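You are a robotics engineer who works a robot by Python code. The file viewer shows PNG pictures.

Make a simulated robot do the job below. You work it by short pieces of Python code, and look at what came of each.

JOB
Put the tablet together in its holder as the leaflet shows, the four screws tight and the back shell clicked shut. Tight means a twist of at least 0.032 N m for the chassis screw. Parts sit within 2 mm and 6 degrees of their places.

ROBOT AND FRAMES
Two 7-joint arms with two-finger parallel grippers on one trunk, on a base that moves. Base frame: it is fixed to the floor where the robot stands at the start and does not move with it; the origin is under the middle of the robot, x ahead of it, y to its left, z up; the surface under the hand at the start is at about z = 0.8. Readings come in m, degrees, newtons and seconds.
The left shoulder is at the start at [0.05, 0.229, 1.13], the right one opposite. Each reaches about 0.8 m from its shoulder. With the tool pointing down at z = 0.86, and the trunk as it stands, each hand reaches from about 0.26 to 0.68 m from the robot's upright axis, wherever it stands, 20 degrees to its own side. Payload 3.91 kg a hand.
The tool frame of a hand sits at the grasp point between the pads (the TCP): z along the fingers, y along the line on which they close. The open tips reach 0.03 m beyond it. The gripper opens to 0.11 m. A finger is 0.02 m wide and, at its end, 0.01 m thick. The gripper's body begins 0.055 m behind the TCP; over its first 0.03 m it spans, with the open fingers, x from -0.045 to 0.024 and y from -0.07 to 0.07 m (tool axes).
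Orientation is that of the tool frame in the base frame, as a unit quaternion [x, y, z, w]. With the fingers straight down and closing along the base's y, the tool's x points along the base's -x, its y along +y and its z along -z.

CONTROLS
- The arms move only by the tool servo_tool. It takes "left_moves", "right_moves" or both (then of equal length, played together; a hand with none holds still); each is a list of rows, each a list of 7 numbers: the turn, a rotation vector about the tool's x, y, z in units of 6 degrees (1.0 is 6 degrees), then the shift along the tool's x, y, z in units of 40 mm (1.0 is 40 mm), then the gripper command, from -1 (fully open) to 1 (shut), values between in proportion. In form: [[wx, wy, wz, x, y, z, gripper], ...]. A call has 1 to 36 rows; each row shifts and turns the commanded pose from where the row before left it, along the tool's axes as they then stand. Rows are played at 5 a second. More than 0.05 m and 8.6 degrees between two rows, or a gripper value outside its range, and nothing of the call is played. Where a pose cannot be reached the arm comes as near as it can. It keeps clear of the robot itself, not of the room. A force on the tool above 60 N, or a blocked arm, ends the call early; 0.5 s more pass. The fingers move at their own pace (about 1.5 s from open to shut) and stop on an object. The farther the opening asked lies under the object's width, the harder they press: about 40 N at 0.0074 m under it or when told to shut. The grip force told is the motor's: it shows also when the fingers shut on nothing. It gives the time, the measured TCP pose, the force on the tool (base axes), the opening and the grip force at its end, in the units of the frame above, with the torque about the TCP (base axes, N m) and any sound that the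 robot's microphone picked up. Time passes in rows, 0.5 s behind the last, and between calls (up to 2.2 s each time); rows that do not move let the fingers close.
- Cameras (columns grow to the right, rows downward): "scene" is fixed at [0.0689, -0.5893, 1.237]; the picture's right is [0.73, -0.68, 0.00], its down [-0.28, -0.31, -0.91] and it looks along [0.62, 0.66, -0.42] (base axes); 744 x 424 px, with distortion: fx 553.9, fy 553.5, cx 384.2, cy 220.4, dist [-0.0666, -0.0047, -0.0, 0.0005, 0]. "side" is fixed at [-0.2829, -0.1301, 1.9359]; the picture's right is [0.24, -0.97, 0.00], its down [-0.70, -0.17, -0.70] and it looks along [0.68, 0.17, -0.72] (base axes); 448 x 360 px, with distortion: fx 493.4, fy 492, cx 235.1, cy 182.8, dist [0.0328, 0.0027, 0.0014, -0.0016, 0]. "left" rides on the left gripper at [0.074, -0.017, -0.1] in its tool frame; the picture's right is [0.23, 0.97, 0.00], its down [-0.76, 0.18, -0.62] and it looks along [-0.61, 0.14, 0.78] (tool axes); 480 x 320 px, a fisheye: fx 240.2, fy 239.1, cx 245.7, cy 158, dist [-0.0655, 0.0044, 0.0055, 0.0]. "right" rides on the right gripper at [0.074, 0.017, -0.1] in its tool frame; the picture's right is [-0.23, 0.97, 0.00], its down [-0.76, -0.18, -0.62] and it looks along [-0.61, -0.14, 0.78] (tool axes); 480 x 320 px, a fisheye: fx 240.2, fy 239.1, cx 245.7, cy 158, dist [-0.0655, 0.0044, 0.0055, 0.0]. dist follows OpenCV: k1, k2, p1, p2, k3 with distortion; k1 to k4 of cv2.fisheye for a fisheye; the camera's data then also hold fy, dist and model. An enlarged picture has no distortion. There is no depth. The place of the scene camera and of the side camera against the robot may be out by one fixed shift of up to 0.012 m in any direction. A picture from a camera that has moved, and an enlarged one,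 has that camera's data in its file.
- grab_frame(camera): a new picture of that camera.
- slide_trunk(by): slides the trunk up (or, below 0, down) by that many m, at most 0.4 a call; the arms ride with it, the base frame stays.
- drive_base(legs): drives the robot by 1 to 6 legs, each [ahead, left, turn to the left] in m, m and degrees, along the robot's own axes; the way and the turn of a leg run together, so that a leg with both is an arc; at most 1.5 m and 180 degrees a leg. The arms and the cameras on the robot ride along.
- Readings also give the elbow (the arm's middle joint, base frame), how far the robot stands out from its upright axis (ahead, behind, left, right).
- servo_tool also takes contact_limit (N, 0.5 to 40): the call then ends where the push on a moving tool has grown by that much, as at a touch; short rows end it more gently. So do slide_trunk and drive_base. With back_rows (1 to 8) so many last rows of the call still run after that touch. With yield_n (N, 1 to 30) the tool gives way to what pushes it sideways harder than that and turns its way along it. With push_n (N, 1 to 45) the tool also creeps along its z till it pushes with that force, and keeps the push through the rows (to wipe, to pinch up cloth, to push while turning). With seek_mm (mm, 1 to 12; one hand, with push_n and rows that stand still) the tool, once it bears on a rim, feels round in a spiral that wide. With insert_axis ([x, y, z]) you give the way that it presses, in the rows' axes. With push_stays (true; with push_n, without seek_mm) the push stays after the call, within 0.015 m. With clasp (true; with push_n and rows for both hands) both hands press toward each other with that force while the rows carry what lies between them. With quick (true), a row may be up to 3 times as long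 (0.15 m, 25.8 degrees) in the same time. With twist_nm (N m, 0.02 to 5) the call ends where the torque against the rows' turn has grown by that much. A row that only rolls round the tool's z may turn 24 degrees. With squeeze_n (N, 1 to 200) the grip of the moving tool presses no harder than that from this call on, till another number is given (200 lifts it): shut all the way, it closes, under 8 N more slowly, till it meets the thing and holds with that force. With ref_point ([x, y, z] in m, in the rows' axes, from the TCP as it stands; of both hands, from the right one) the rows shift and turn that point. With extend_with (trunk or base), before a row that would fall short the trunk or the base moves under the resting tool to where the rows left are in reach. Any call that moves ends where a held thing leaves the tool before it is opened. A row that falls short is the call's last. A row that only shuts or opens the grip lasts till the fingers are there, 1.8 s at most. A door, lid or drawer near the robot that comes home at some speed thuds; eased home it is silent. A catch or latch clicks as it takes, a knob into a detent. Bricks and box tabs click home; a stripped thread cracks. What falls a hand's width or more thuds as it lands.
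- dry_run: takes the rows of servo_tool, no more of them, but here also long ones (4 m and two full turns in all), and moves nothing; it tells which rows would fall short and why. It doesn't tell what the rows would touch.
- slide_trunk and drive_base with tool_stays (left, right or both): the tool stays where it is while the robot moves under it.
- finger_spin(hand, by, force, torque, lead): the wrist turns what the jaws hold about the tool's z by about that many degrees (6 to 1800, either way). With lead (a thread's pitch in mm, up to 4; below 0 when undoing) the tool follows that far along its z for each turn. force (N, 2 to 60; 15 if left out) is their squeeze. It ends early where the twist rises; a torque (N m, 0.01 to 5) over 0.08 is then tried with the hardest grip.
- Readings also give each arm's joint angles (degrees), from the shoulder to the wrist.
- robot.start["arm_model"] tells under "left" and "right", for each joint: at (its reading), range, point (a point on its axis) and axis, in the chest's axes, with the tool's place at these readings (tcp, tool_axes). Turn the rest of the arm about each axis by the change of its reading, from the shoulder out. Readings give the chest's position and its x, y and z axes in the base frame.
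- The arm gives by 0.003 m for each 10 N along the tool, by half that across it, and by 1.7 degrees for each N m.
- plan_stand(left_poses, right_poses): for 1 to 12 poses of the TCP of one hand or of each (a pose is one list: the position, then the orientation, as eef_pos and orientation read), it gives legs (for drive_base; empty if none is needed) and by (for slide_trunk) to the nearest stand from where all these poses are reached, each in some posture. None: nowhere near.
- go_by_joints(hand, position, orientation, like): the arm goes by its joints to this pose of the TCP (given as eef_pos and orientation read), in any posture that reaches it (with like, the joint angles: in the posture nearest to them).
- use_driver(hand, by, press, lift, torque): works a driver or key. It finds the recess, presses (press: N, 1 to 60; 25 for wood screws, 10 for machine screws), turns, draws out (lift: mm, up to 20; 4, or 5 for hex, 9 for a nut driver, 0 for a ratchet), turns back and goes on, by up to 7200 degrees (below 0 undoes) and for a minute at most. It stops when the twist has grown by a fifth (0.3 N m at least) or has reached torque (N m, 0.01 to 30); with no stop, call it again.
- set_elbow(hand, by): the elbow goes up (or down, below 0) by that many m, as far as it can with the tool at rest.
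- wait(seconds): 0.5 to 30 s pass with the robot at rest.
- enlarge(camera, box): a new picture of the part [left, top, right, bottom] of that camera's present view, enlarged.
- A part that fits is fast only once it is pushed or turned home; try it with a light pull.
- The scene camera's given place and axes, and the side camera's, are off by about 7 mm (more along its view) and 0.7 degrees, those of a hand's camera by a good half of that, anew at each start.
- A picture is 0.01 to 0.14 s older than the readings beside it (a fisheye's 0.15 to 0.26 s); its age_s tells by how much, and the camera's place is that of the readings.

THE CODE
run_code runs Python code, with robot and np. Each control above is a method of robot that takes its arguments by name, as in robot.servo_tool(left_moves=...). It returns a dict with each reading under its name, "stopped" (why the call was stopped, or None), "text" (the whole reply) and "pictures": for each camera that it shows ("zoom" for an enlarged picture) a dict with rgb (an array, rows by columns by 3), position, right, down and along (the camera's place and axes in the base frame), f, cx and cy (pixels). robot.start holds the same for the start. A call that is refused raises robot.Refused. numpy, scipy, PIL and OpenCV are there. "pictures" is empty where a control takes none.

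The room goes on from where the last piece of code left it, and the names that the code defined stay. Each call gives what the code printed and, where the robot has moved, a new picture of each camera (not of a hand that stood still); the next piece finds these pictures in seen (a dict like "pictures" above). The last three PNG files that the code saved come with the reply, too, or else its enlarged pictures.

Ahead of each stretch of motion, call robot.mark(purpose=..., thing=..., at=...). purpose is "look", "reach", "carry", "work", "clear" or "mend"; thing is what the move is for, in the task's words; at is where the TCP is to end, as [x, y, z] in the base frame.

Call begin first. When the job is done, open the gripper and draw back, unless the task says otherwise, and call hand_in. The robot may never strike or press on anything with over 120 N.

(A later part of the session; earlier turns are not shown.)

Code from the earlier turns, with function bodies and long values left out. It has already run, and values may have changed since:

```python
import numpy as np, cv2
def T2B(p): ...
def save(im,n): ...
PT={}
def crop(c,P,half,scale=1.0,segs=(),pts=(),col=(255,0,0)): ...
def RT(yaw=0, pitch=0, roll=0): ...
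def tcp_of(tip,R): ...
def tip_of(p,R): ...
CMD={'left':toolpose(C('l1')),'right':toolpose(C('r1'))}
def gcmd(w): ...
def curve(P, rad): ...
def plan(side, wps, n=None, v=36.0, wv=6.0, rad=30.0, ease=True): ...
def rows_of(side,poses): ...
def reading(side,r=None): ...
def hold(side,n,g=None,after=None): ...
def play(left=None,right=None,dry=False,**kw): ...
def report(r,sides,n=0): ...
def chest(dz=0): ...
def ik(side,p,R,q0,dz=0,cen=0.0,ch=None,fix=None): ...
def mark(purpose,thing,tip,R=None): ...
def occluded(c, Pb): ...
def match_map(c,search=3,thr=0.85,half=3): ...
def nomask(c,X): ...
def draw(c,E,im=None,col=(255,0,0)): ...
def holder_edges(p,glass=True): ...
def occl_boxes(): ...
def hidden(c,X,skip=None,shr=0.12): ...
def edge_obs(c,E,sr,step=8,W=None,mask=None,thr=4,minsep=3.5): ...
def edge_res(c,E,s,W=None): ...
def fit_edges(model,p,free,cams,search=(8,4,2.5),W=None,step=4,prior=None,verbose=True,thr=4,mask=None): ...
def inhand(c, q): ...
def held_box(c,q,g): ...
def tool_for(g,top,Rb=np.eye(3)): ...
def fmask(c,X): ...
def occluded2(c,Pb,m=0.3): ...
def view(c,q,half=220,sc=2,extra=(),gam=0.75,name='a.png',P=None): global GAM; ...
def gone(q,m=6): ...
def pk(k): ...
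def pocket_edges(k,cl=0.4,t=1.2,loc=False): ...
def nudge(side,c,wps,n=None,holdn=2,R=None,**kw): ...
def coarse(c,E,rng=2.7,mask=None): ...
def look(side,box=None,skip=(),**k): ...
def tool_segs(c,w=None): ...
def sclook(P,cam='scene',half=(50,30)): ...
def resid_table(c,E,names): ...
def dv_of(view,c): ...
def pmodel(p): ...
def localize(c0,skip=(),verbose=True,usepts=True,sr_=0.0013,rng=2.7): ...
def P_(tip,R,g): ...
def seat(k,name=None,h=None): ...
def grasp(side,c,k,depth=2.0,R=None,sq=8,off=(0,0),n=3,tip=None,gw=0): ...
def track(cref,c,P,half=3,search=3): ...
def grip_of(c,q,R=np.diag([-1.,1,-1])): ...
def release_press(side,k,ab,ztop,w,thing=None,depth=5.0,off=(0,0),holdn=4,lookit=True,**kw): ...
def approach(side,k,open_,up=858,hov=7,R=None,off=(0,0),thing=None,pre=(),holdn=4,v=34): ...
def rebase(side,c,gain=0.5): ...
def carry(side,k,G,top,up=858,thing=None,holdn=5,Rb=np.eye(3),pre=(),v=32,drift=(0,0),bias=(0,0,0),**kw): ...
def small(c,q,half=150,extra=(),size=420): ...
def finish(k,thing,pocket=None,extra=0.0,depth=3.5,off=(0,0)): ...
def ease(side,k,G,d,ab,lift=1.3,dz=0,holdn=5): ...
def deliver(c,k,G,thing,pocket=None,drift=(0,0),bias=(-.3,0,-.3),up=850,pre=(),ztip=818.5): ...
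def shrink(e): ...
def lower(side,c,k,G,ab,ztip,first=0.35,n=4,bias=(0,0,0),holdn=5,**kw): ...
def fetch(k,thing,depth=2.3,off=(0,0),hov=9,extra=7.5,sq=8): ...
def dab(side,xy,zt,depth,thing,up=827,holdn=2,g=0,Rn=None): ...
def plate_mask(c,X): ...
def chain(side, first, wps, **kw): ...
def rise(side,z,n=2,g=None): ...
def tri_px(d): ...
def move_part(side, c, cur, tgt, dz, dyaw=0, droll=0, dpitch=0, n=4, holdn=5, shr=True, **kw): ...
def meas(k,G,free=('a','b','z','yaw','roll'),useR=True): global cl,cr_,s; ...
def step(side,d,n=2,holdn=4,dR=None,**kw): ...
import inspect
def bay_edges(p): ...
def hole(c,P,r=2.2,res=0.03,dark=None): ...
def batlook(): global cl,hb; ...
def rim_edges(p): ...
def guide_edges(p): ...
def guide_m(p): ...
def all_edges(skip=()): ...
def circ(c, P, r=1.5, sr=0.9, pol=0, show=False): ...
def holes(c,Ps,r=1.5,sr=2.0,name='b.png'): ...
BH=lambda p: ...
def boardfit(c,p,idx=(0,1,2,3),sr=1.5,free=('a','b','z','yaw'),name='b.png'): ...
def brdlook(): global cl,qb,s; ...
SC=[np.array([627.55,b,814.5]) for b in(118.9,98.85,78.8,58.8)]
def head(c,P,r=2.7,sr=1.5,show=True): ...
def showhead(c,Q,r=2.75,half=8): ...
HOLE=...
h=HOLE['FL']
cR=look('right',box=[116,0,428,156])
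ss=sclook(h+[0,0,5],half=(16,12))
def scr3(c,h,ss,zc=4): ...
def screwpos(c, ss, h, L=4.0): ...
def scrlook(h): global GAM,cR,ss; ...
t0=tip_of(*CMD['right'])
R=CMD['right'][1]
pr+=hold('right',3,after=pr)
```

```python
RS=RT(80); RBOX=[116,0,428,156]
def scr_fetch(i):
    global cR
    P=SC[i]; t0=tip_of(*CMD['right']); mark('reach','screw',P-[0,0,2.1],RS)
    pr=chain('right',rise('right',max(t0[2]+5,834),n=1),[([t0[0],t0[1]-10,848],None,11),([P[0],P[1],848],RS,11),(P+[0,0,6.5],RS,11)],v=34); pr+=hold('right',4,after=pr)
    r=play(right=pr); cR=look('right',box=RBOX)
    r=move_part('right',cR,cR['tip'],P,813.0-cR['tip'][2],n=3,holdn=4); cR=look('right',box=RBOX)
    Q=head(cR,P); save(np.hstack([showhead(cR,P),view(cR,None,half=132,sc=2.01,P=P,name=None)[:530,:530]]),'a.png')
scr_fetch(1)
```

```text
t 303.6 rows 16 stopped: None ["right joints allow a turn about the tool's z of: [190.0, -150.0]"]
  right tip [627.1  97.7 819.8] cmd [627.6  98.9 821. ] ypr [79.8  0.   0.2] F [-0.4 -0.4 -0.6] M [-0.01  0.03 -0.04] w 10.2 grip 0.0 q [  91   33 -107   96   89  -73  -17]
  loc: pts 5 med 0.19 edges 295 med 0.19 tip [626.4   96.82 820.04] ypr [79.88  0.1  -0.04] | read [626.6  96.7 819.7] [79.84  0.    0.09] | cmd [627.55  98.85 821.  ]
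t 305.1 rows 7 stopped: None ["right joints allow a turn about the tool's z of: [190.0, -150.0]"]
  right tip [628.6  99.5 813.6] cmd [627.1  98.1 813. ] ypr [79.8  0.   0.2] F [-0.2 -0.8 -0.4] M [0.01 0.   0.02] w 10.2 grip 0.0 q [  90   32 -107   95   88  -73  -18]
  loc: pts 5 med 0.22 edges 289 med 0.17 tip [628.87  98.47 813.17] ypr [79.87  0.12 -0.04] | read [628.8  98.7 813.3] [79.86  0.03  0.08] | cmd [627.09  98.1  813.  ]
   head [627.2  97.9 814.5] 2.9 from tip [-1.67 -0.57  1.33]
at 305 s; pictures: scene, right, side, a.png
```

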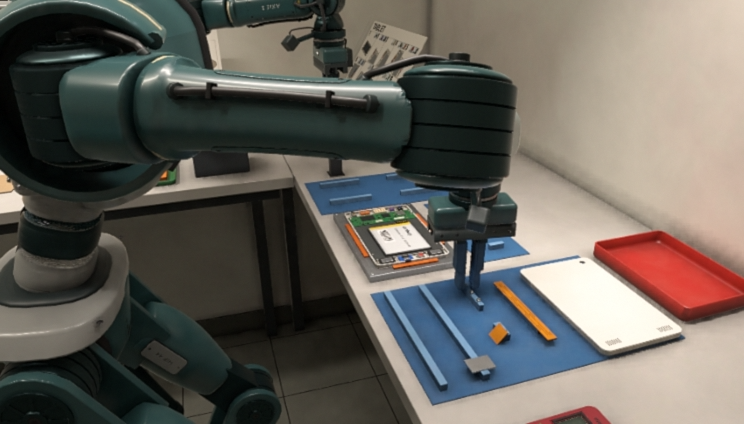

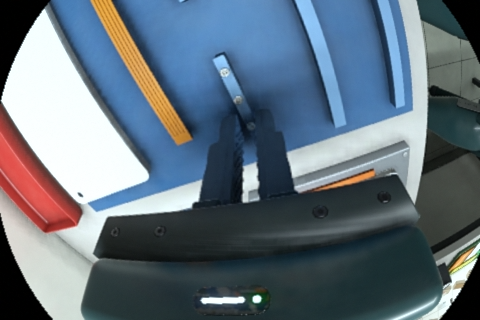

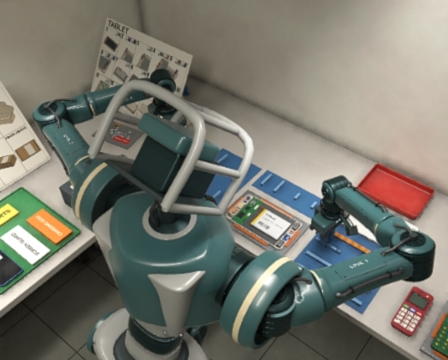

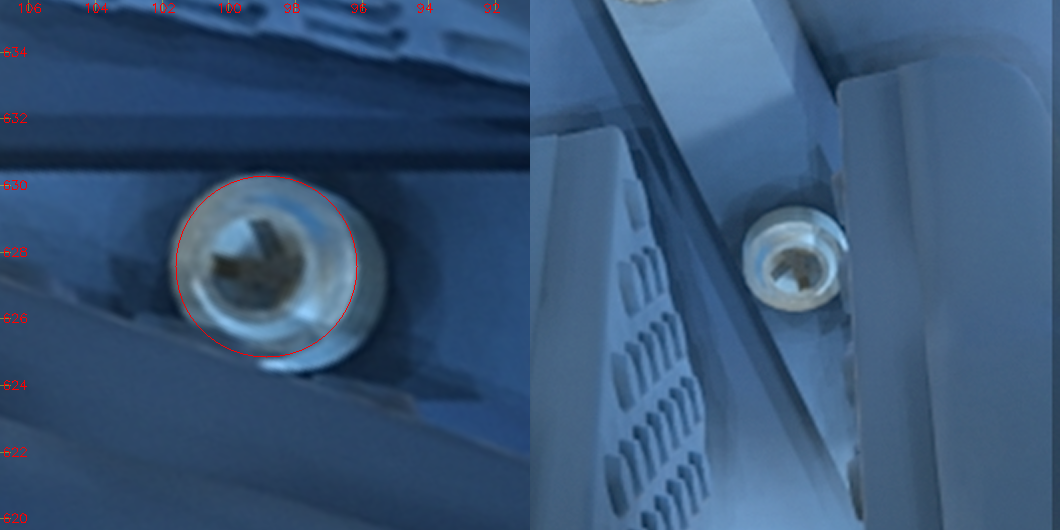

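```python
def scr_grip(i):
    global cR,GS
    P=SC[i]; e=P[:2]-cR['tip'][:2]; t0=tip_of(*CMD['right']); R=CMD['right'][1]; t=t0+np.r_[shrink(e),812.4-cR['tip'][2]]
    pr=[P_(t,R,11)]*3+[P_(t,R,0)]; pr+=hold('right',2,after=pr)
    r=play(right=pr,squeeze_n=8); cR=look('right',box=RBOX); GS=cR
    return r
def scr_carry(h,hov=8.5):
    t0=tip_of(*CMD['right']); mark('carry','screw',[h[0],h[1],820.1],RS)
    pr=chain('right',rise('right',823,n=3),[([t0[0],t0[1]+8,848],None,None),([h[0],h[1],848],RS,None),([h[0],h[1],818.6+hov],RS,None)],v=32); pr+=hold('right',5,after=pr)
    r=play(right=pr); scrlook(h)
r=scr_grip(1); i0=showhead(cR,SC[1])
h=HOLE['NL']
if r['right_width']>0.004: scr_carry(h)
save(i0,'b.png')
```

```text
t 306.8 rows 6 stopped: None ["right joints allow a turn about the tool's z of: [190.0, -150.0]"]
  right tip [628.3  98.9 812.3] cmd [626.3  98.3 812.2] ypr [80.   0.1  0.1] F [-0.8  0.5  0.4] M [-0.02 -0.03 -0.01] w 4.8 grip 10.5 q [  90   32 -107   95   88  -73  -17]
  loc: pts 5 med 0.21 edges 272 med 0.21 tip [628.67  99.38 812.6 ] ypr [79.9   0.19 -0.02] | read [627.7  98.6 812.3] [79.95  0.13  0.08] | cmd [626.3   98.33 812.23]
t 310.9 rows 20 stopped: None ["right joints allow a turn about the tool's z of: [160.0, -180.0]"]
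  right tip [531.9 342.6 826.4] cmd [528.  341.9 827.1] ypr [79.9 -0.1  0.1] F [ 0.1  0.3 -0.3] M [-0.01  0.02  0.  ] w 4.8 grip 10.0 q [  89   -5 -104   86   90  -76   11]
  loc: pts 0 med 0.00 edges 127 med 0.40 tip [531.63 342.56 827.86] ypr [80.02 -0.11  0.14] | read [531.8 342.6 826.6] [79.97 -0.14  0.11] | cmd [527.95 341.85 827.1 ]
  screw off hole by [3.68 0.71 9.26]
at 311 s; pictures: scene, right, side, a.png, b.png
```

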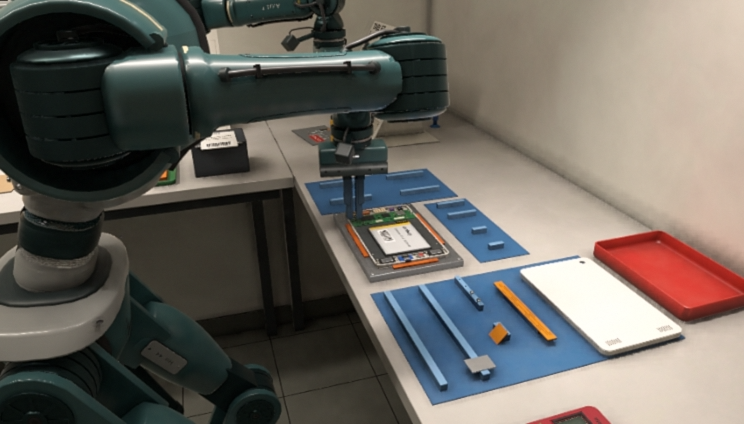

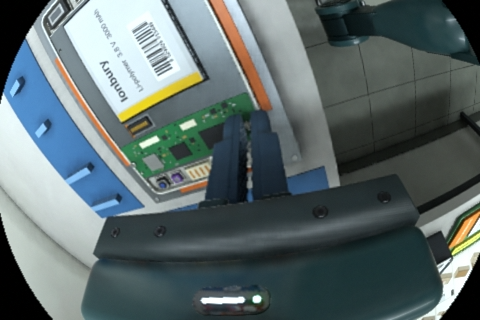

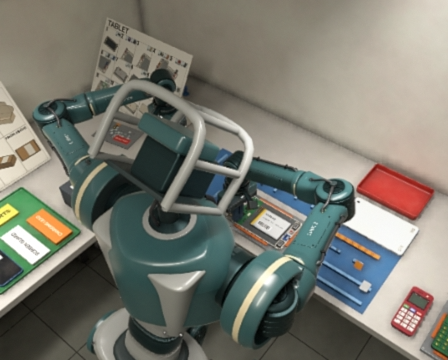

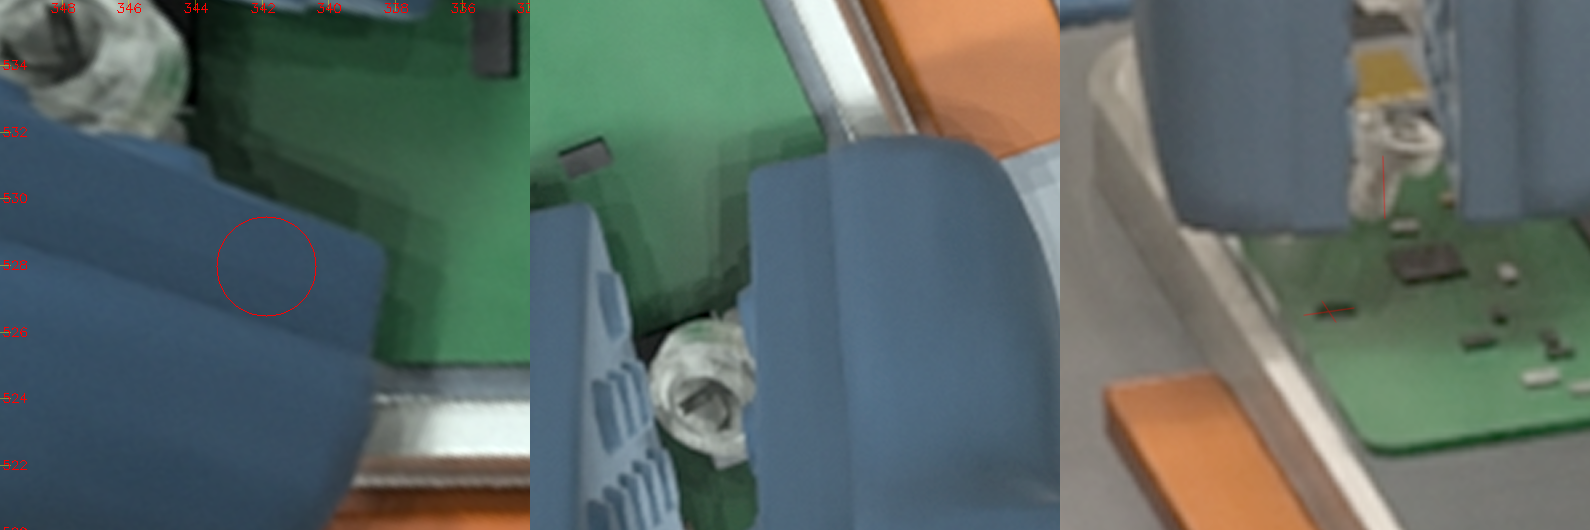

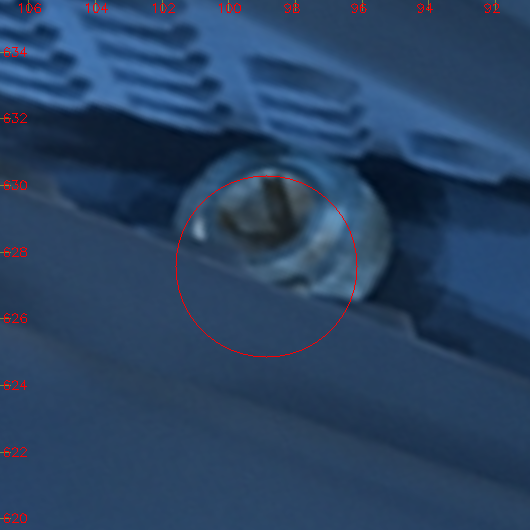

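```python
r=step('right',[-1.3,-0.15,-3.4],n=3,holdn=4)
scrlook(h)
```

```text
t 312.4 rows 7 stopped: None ["right joints allow a turn about the tool's z of: [160.0, -180.0]"]
  right tip [529.1 343.3 824.2] cmd [526.7 341.7 823.7] ypr [79.9 -0.1  0.1] F [-0.  -0.1 -0.3] M [ 0.03 -0.01  0.  ] w 4.8 grip 10.3 q [  88   -5 -104   87   89  -76   11]
  loc: pts 0 med 0.00 edges 113 med 0.53 tip [529.23 342.93 824.65] ypr [80.08 -0.17  0.08] | read [529.3 342.9 823.9] [79.91 -0.19  0.08] | cmd [526.65 341.7  823.7 ]
  screw off hole by [1.28 1.08 6.05]
at 312 s; pictures: scene, right, side, a.png
```

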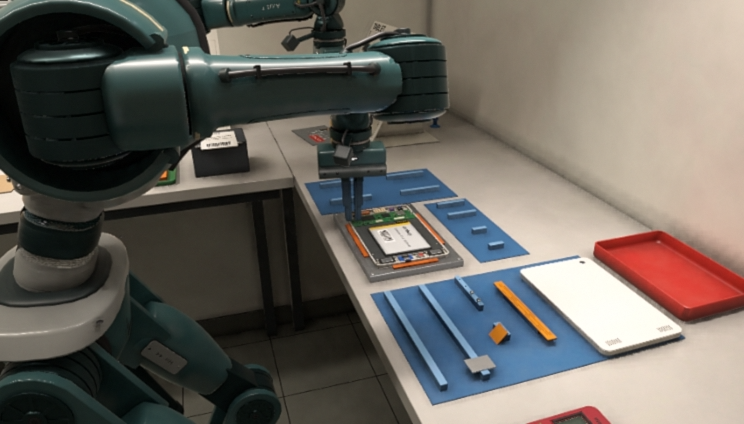

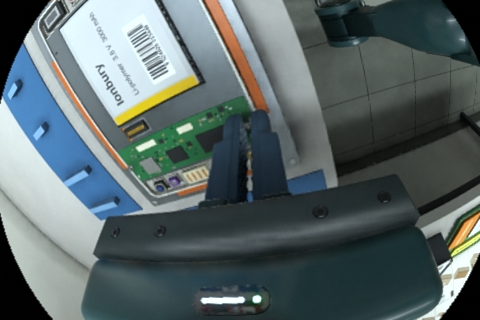

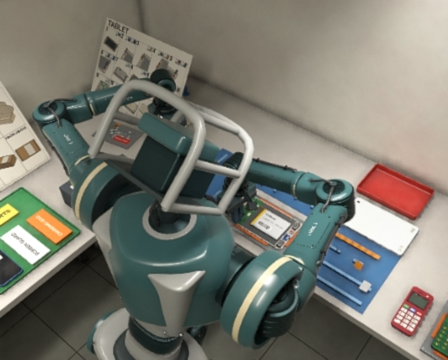

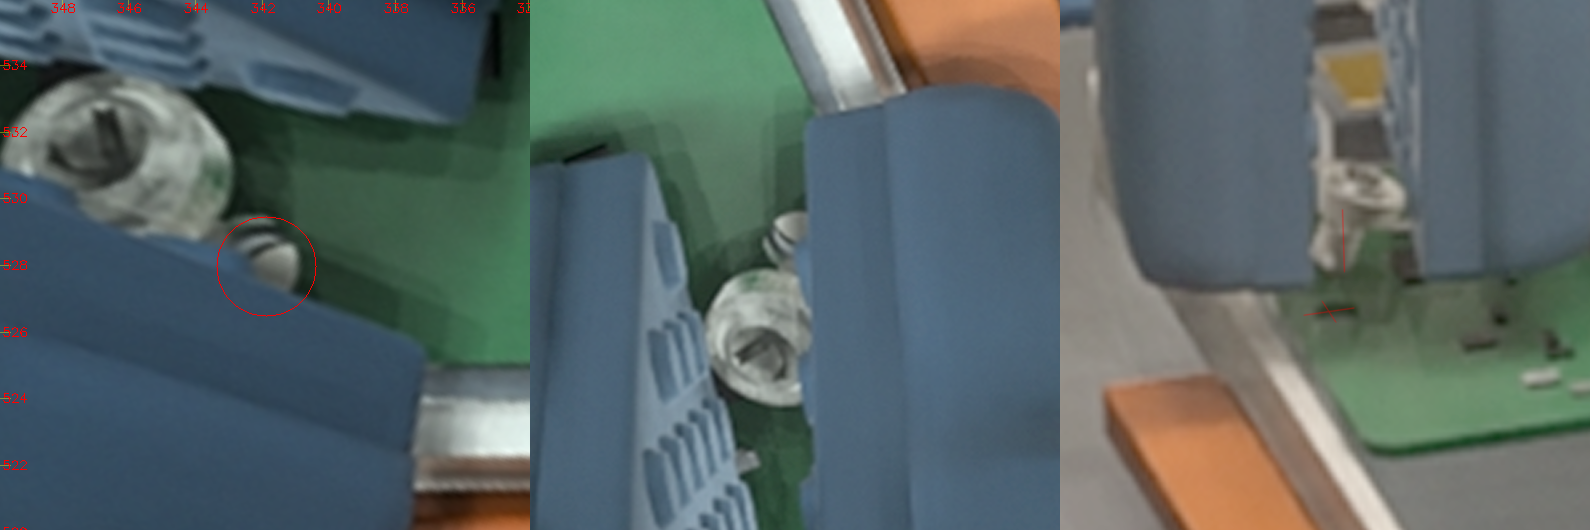

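```python
r=step('right',[0.1,0,-2.8],n=3,holdn=4)
scrlook(h)
```

```text
t 313.9 rows 7 stopped: None ["right joints allow a turn about the tool's z of: [160.0, -180.0]"]
  right tip [530.9 343.4 820.4] cmd [526.8 341.7 820.9] ypr [79.9 -0.1  0.1] F [ 0.  -0.8 -0.1] M [-0.01 -0.   -0.01] w 4.8 grip 10.2 q [  88   -5 -105   86   89  -75   11]
  loc: pts 0 med 0.00 edges 106 med 0.34 tip [529.92 343.83 819.4 ] ypr [79.98 -0.22  0.03] | read [530.2 343.8 820.5] [79.95 -0.21  0.07] | cmd [526.75 341.7  820.9 ]
  screw off hole by [1.97 1.98 0.8 ]
at 314 s; pictures: scene, right, side, a.png
```

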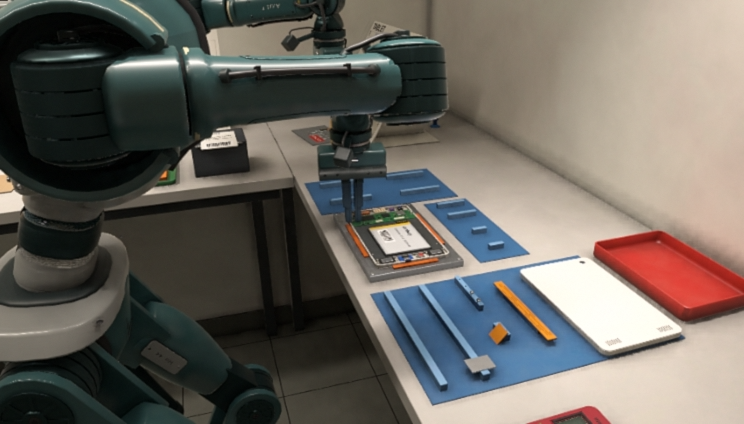

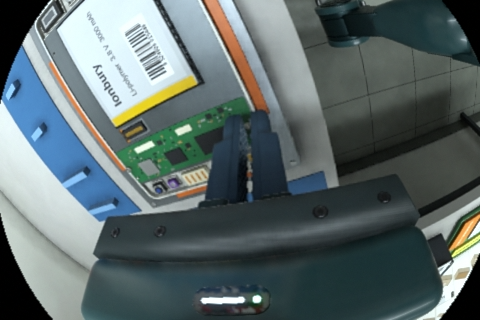

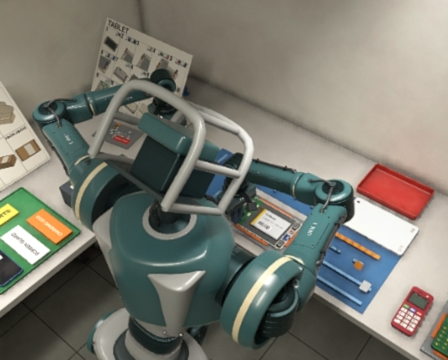

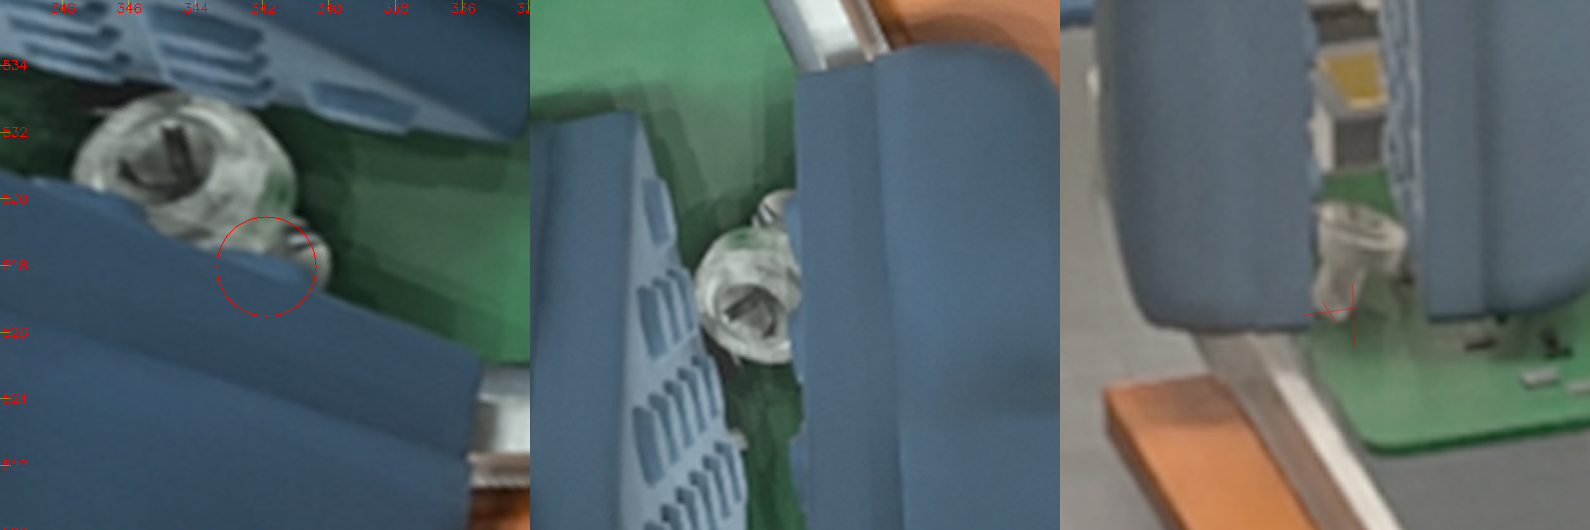

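```python
t0=tip_of(*CMD['right']); R=CMD['right'][1]
pr=[P_(t0+[-.3,-.1,-.6],R,0),P_(t0+[-.8,-.3,-1.0],R,0),P_(t0+[-1.3,-.3,-1.2],R,0)]; pr+=hold('right',4,after=pr)
r=play(right=pr)
scrlook(h)
```

```text
t 315.4 rows 7 stopped: None ["right joints allow a turn about the tool's z of: [160.0, -180.0]"]
  right tip [528.5 343.1 821.5] cmd [525.5 341.4 819.7] ypr [79.9 -0.1  0.1] F [-0.5  0.8 -0.5] M [-0.03  0.02 -0.01] w 4.8 grip 10.3 q [  88   -5 -105   87   89  -75   12]
  loc: pts 0 med 0.00 edges 106 med 0.33 tip [528.69 343.41 819.44] ypr [79.96 -0.12  0.08] | read [528.5 343.4 820.8] [79.93 -0.12  0.11] | cmd [525.45 341.4  819.7 ]
  screw off hole by [0.74 1.56 0.84]
at 315 s; pictures: scene, side, a.png
```

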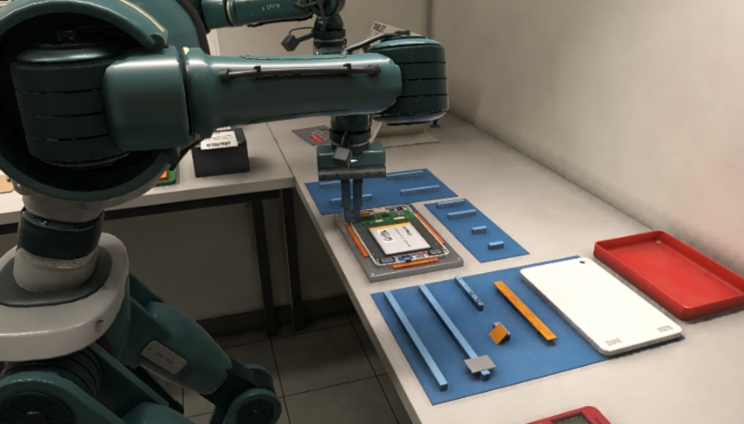

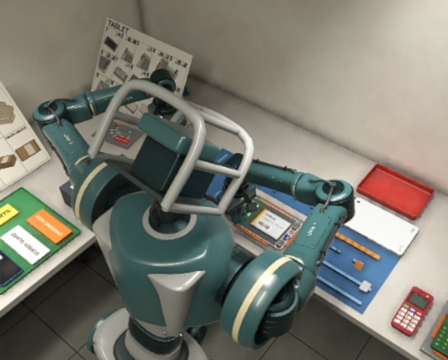

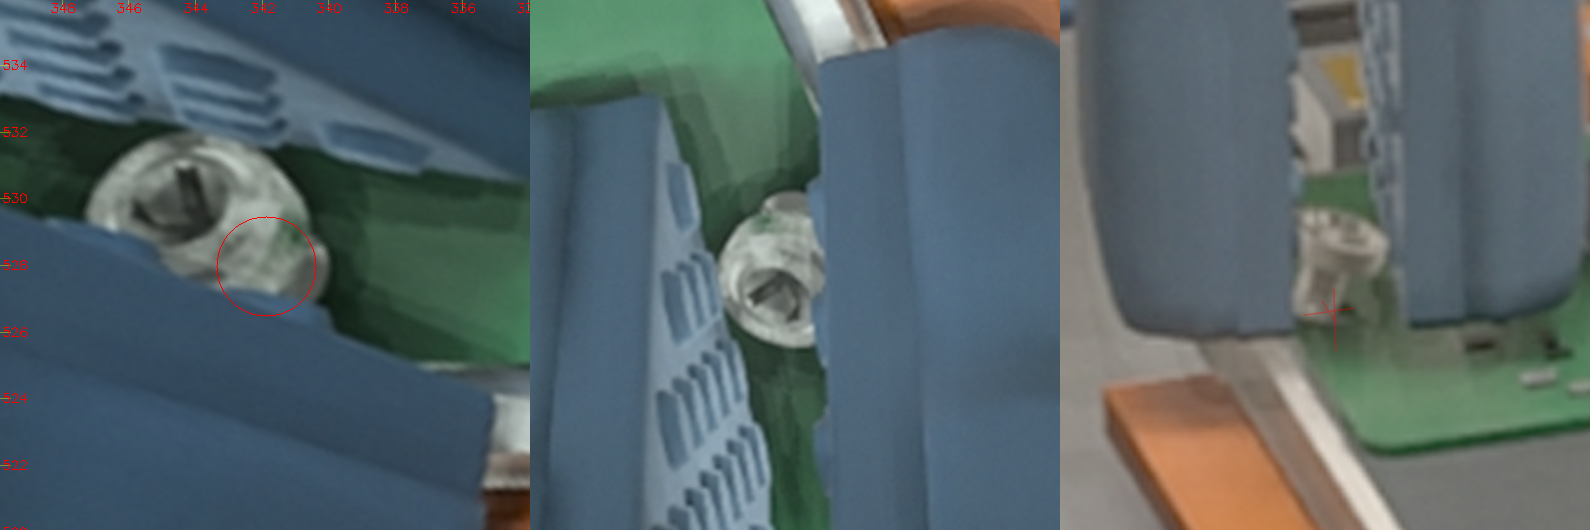

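```python
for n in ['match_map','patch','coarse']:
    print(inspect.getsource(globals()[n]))
print(list(PT.items())[:3]); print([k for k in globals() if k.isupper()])
GAM=0.7
im,_=crop(ss,T2B(h+[0,0,2]),30,14); im2,_=crop(cR,T2B(h+[0,0,2]),50,8.4)
save(np.hstack([im[:840,:840],im2[:840,:840]]),'a.png')
```

```text
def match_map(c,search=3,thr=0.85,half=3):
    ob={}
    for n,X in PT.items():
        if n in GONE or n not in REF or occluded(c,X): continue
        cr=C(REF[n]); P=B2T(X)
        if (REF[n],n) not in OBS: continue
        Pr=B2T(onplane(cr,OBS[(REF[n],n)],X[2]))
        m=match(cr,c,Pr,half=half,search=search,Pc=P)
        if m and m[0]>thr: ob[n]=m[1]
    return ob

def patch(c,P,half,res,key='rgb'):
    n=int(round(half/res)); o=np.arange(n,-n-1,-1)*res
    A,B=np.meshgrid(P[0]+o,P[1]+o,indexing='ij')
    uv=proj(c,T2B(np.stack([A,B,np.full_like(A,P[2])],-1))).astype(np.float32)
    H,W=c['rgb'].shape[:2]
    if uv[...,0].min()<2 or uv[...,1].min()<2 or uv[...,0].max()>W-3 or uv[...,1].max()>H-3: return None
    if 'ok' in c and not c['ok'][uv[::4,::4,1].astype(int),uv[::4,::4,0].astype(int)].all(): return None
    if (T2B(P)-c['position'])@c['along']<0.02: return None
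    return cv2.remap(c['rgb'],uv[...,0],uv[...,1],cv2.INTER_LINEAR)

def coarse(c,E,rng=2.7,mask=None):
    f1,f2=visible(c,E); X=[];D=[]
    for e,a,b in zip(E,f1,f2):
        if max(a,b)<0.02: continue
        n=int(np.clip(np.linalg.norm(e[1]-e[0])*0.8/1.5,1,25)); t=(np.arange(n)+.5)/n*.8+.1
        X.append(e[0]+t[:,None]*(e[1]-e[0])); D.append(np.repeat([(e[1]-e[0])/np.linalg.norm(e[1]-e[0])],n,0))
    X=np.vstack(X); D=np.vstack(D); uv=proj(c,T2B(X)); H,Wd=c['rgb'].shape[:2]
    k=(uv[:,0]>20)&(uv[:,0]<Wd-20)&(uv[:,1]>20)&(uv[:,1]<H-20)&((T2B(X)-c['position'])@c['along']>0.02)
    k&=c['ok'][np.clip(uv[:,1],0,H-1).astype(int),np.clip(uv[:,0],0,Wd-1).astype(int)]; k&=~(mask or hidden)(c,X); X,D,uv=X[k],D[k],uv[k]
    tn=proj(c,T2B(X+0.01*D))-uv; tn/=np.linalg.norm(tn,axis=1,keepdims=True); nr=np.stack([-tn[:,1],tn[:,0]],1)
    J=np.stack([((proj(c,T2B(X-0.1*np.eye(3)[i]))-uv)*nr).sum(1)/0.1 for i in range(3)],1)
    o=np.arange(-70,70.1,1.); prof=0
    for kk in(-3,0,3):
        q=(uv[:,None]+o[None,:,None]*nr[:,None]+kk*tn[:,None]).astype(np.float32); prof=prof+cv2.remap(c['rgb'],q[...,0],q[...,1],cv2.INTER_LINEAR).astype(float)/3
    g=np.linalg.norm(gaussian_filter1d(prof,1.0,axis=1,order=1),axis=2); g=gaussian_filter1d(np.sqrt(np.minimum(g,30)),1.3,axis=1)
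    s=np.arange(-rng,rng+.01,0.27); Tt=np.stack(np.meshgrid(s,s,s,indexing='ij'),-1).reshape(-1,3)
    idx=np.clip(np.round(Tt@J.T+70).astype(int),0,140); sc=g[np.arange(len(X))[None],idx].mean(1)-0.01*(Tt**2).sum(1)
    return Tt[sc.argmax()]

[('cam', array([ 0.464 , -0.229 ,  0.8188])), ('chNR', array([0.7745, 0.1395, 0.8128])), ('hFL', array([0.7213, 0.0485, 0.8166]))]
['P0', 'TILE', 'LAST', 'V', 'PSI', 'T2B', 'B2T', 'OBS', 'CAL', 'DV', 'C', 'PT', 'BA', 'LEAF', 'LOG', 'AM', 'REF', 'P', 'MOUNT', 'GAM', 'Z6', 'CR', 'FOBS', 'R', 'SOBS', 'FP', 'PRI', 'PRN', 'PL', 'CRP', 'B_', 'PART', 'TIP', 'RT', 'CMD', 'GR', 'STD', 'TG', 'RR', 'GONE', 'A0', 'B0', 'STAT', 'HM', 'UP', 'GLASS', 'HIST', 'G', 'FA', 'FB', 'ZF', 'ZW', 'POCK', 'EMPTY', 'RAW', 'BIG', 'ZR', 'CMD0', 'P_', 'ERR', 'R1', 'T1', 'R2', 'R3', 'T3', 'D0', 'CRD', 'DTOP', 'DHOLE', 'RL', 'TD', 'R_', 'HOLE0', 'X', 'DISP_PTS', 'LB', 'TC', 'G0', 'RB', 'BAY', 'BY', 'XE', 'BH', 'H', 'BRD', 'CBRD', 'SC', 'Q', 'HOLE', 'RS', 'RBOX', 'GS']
at 315 s; pictures: a.png
```

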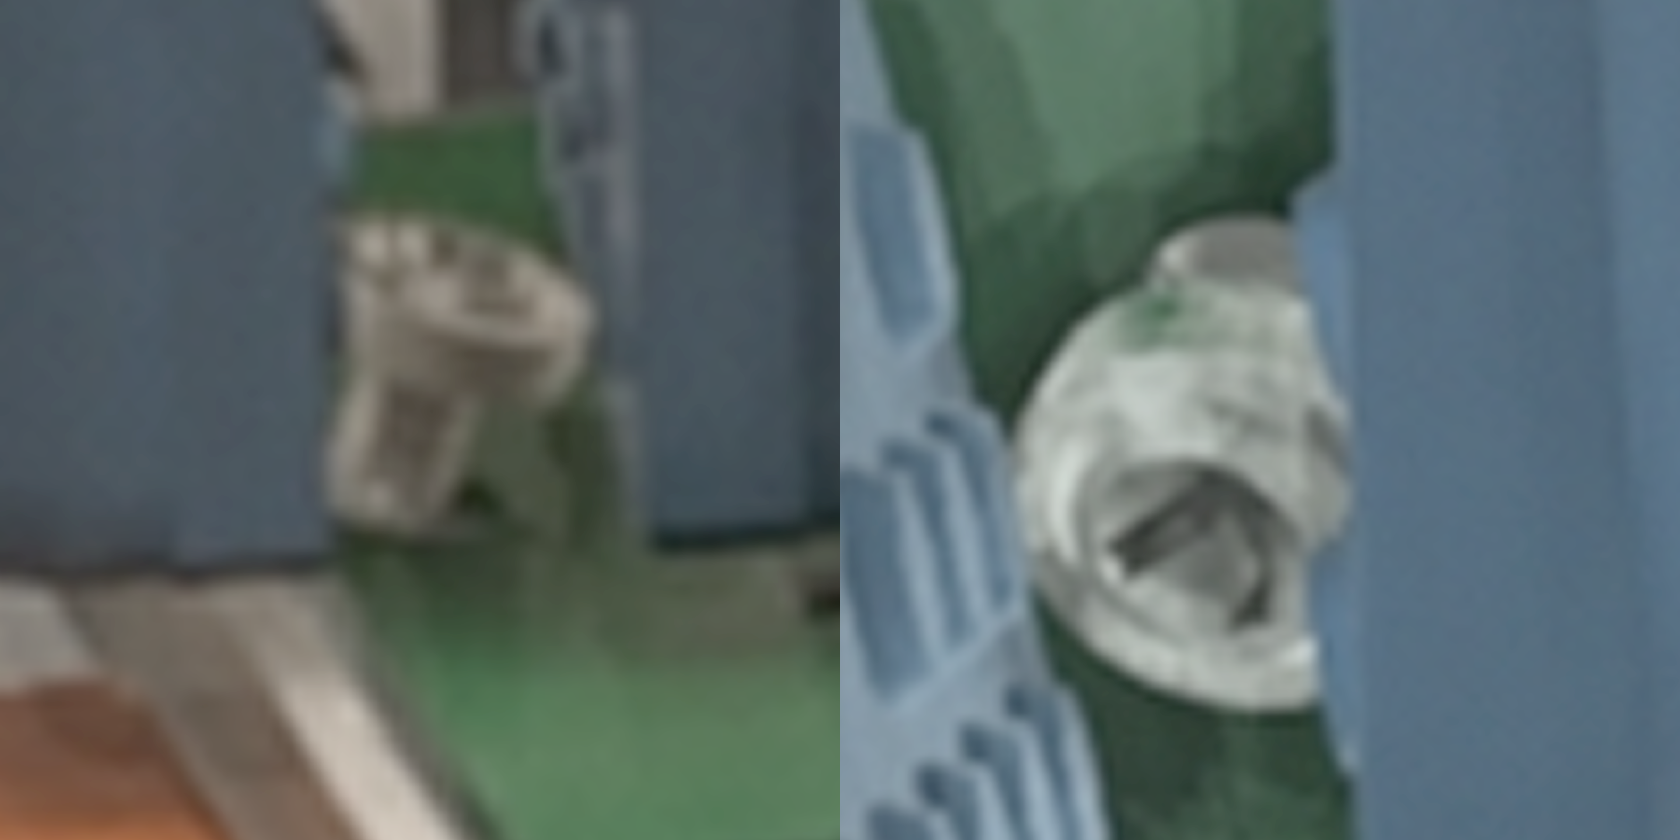

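```python
def scrlook(h):
    global cR,ss,GAM
    cR=look('right',box=RBOX); ss=sclook(h+[0,0,5],half=(16,12)); print('  hand off hole by',(cR['tip']-h).round(2))
    a=showhead(cR,h,r=1.5); GAM=0.7
    im,_=crop(ss,T2B(h+[0,0,2]),38,7); im2,_=crop(cR,T2B(h+[0,0,2]),66,4.03)
    save(np.hstack([a,im2[:530,:530],im[:530,:530]]),'a.png')
t0=tip_of(*CMD['right']); R=CMD['right'][1]
pr=[P_(t0+[.7,0,0],R,0),P_(t0+[.7,0,-.3],R,0),P_(t0+[.7,0,-.7],R,0)]; pr+=hold('right',4,after=pr)
r=play(right=pr)
scrlook(h)
```

```text
t 316.9 rows 7 stopped: None ["right joints allow a turn about the tool's z of: [160.0, -180.0]"]
  right tip [528.5 342.1 820.6] cmd [526.2 341.4 819. ] ypr [79.9 -0.1  0.1] F [ 0.3 -0.3  1.3] M [ 0.   -0.01 -0.03] w 4.8 grip 10.2 q [  88   -5 -104   87   89  -75   12]
  loc: pts 0 med 0.00 edges 108 med 0.24 tip [528.63 341.79 819.39] ypr [79.95 -0.15  0.14] | read [528.3 341.8 820.1] [79.9  -0.16  0.16] | cmd [526.15 341.4  819.  ]
  hand off hole by [ 0.68 -0.06  0.79]
at 317 s; pictures: scene, side, a.png
```

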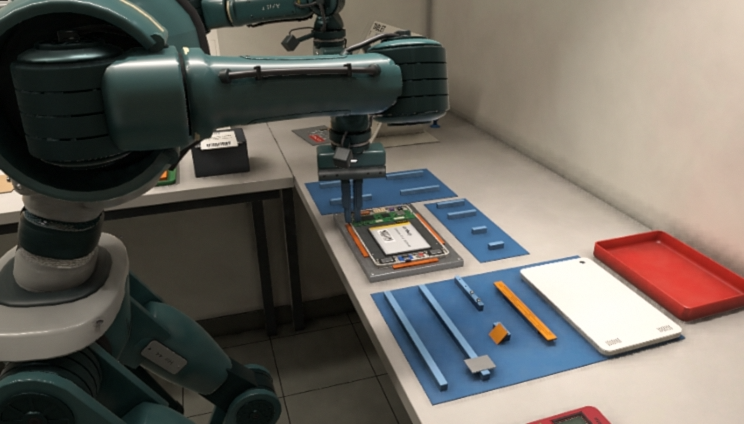

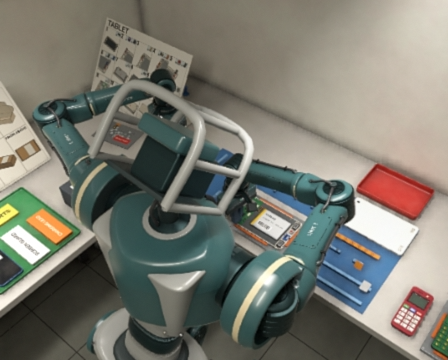

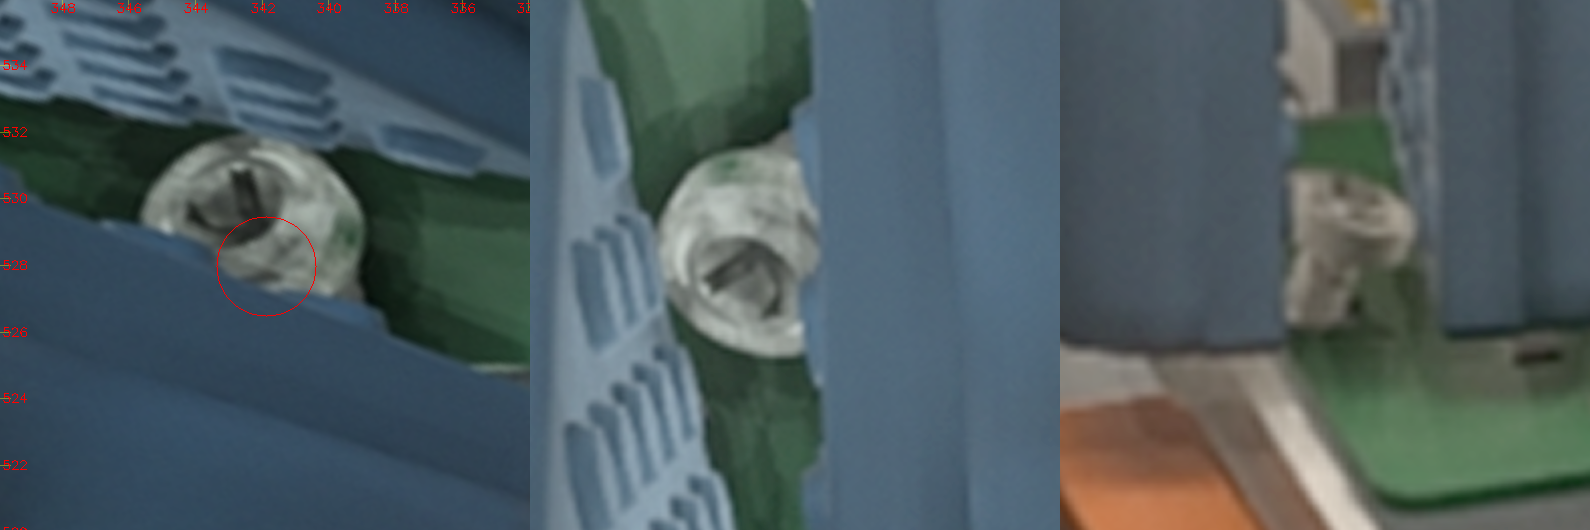

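```python
t0=tip_of(*CMD['right']); R=CMD['right'][1]
pr=[P_(t0+[.2,.3,.2],R,0),P_(t0+[.5,.75,.2],R,0)]; pr+=hold('right',4,after=pr)
r=play(right=pr)
scrlook(h)
```

```text
t 318.2 rows 6 stopped: None ["right joints allow a turn about the tool's z of: [160.0, -180.0]"]
  right tip [530.1 343.4 821.3] cmd [526.7 342.2 819.2] ypr [79.9 -0.1  0.1] F [0.5 0.6 0.2] M [ 0.04 -0.04  0.01] w 4.8 grip 10.3 q [  88   -5 -104   86   89  -75   11]
  loc: pts 0 med 0.00 edges 106 med 0.38 tip [529.26 343.15 819.61] ypr [79.97 -0.12  0.02] | read [529.3 343.1 820.9] [79.96 -0.12  0.05] | cmd [526.65 342.15 819.2 ]
  hand off hole by [1.31 1.3  1.01]
at 318 s; pictures: scene, side, a.png
```

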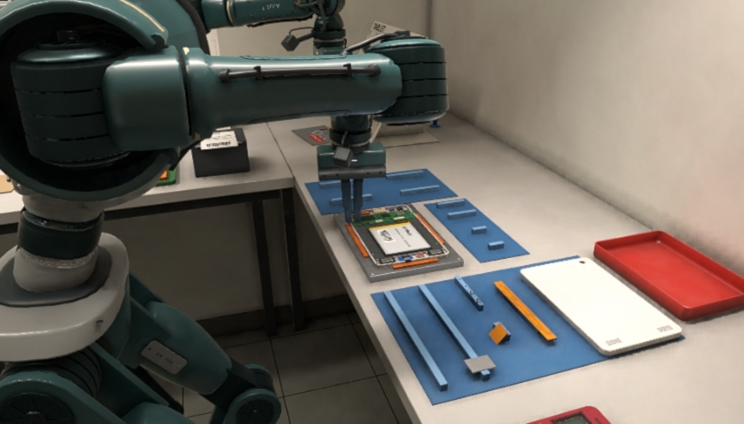

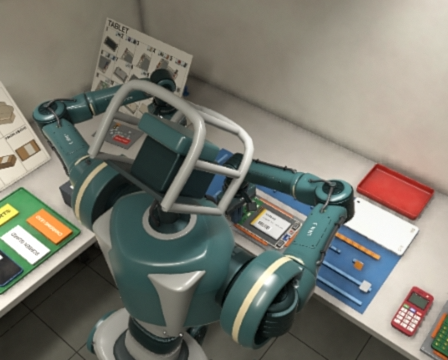

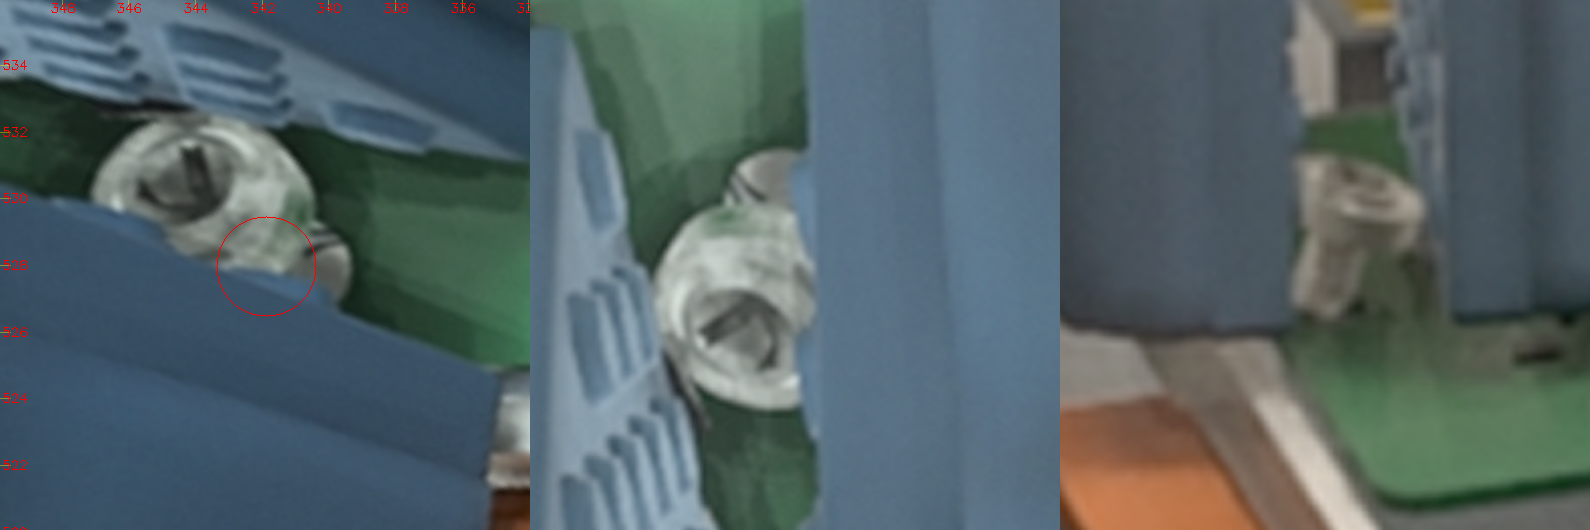

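```python
t0=tip_of(*CMD['right']); R=CMD['right'][1]
pr=[P_(t0+[.1,-.05,-.6],R,0),P_(t0+[.1,-.05,-1.4],R,0)]; pr+=hold('right',4,after=pr)
r=play(right=pr)
scrlook(h)
```

```text
t 319.5 rows 6 stopped: None ["right joints allow a turn about the tool's z of: [160.0, -180.0]"]
  right tip [529.7 345.1 820.1] cmd [526.8 342.1 817.8] ypr [79.9 -0.1  0.1] F [-0.  -1.7  2.3] M [-0.01  0.02 -0.03] w 4.8 grip 9.9 q [  88   -5 -104   86   89  -76   11]
  loc: pts 0 med 0.00 edges 106 med 0.43 tip [529.6  344.15 817.88] ypr [80.   -0.06  0.05] | read [529.7 344.2 819.9] [79.95 -0.05  0.08] | cmd [526.75 342.1  817.8 ]
  hand off hole by [ 1.65  2.3  -0.72]
at 320 s; pictures: scene, side, a.png
```

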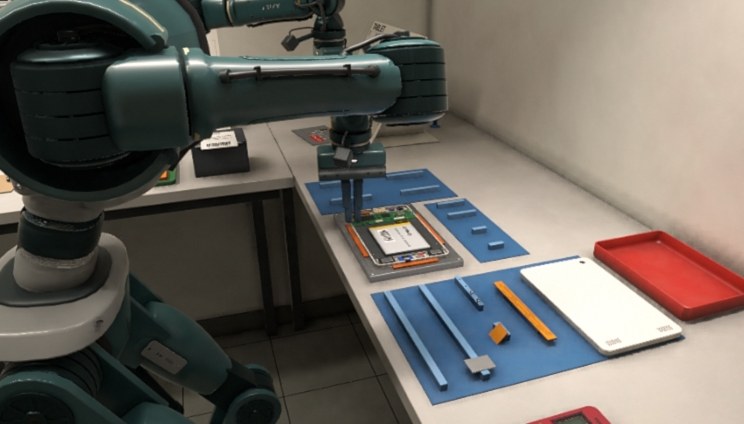

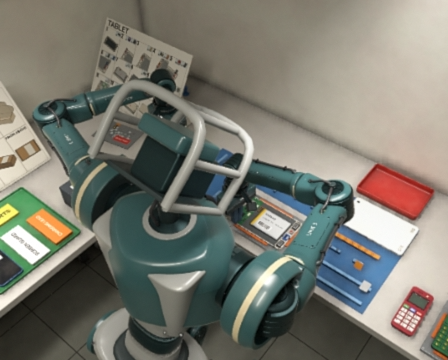

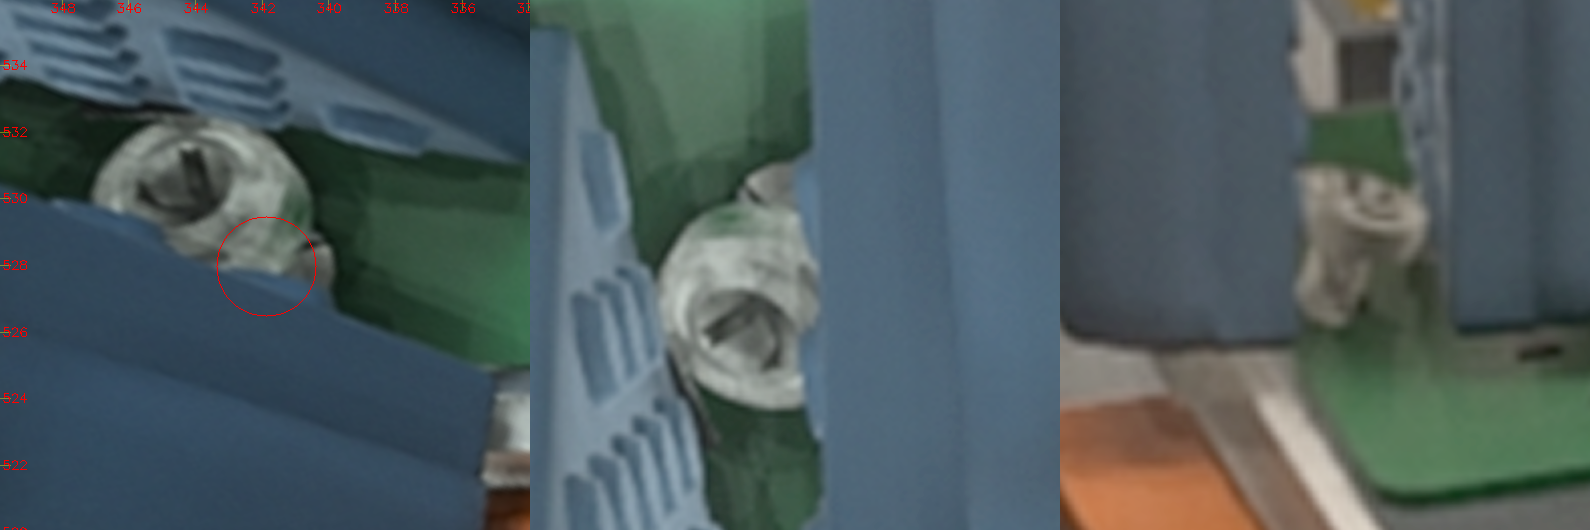

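```python
t0=tip_of(*CMD['right']); R=CMD['right'][1]
pr=[P_(t0+[-.4,-.4,-.3],R,0),P_(t0+[-.9,-.7,-.8],R,0)]; pr+=hold('right',4,after=pr)
r=play(right=pr)
scrlook(h)
```

```text
t 320.8 rows 6 stopped: None ["right joints allow a turn about the tool's z of: [160.0, -180.0]"]
  right tip [529.8 345.1 820. ] cmd [525.9 341.4 817. ] ypr [79.9 -0.2 -0.1] F [ 1.4 -0.8  5.5] M [ 0.01 -0.03 -0.04] w 4.8 grip 10.3 q [  88   -5 -104   86   89  -75   12]
  loc: pts 0 med 0.00 edges 105 med 0.46 tip [529.51 343.93 818.31] ypr [79.94 -0.26 -0.12] | read [529.7 343.9 820.3] [79.88 -0.26 -0.08] | cmd [525.85 341.4  817.  ]
  hand off hole by [ 1.56  2.08 -0.29]
at 321 s; pictures: scene, side, a.png
```

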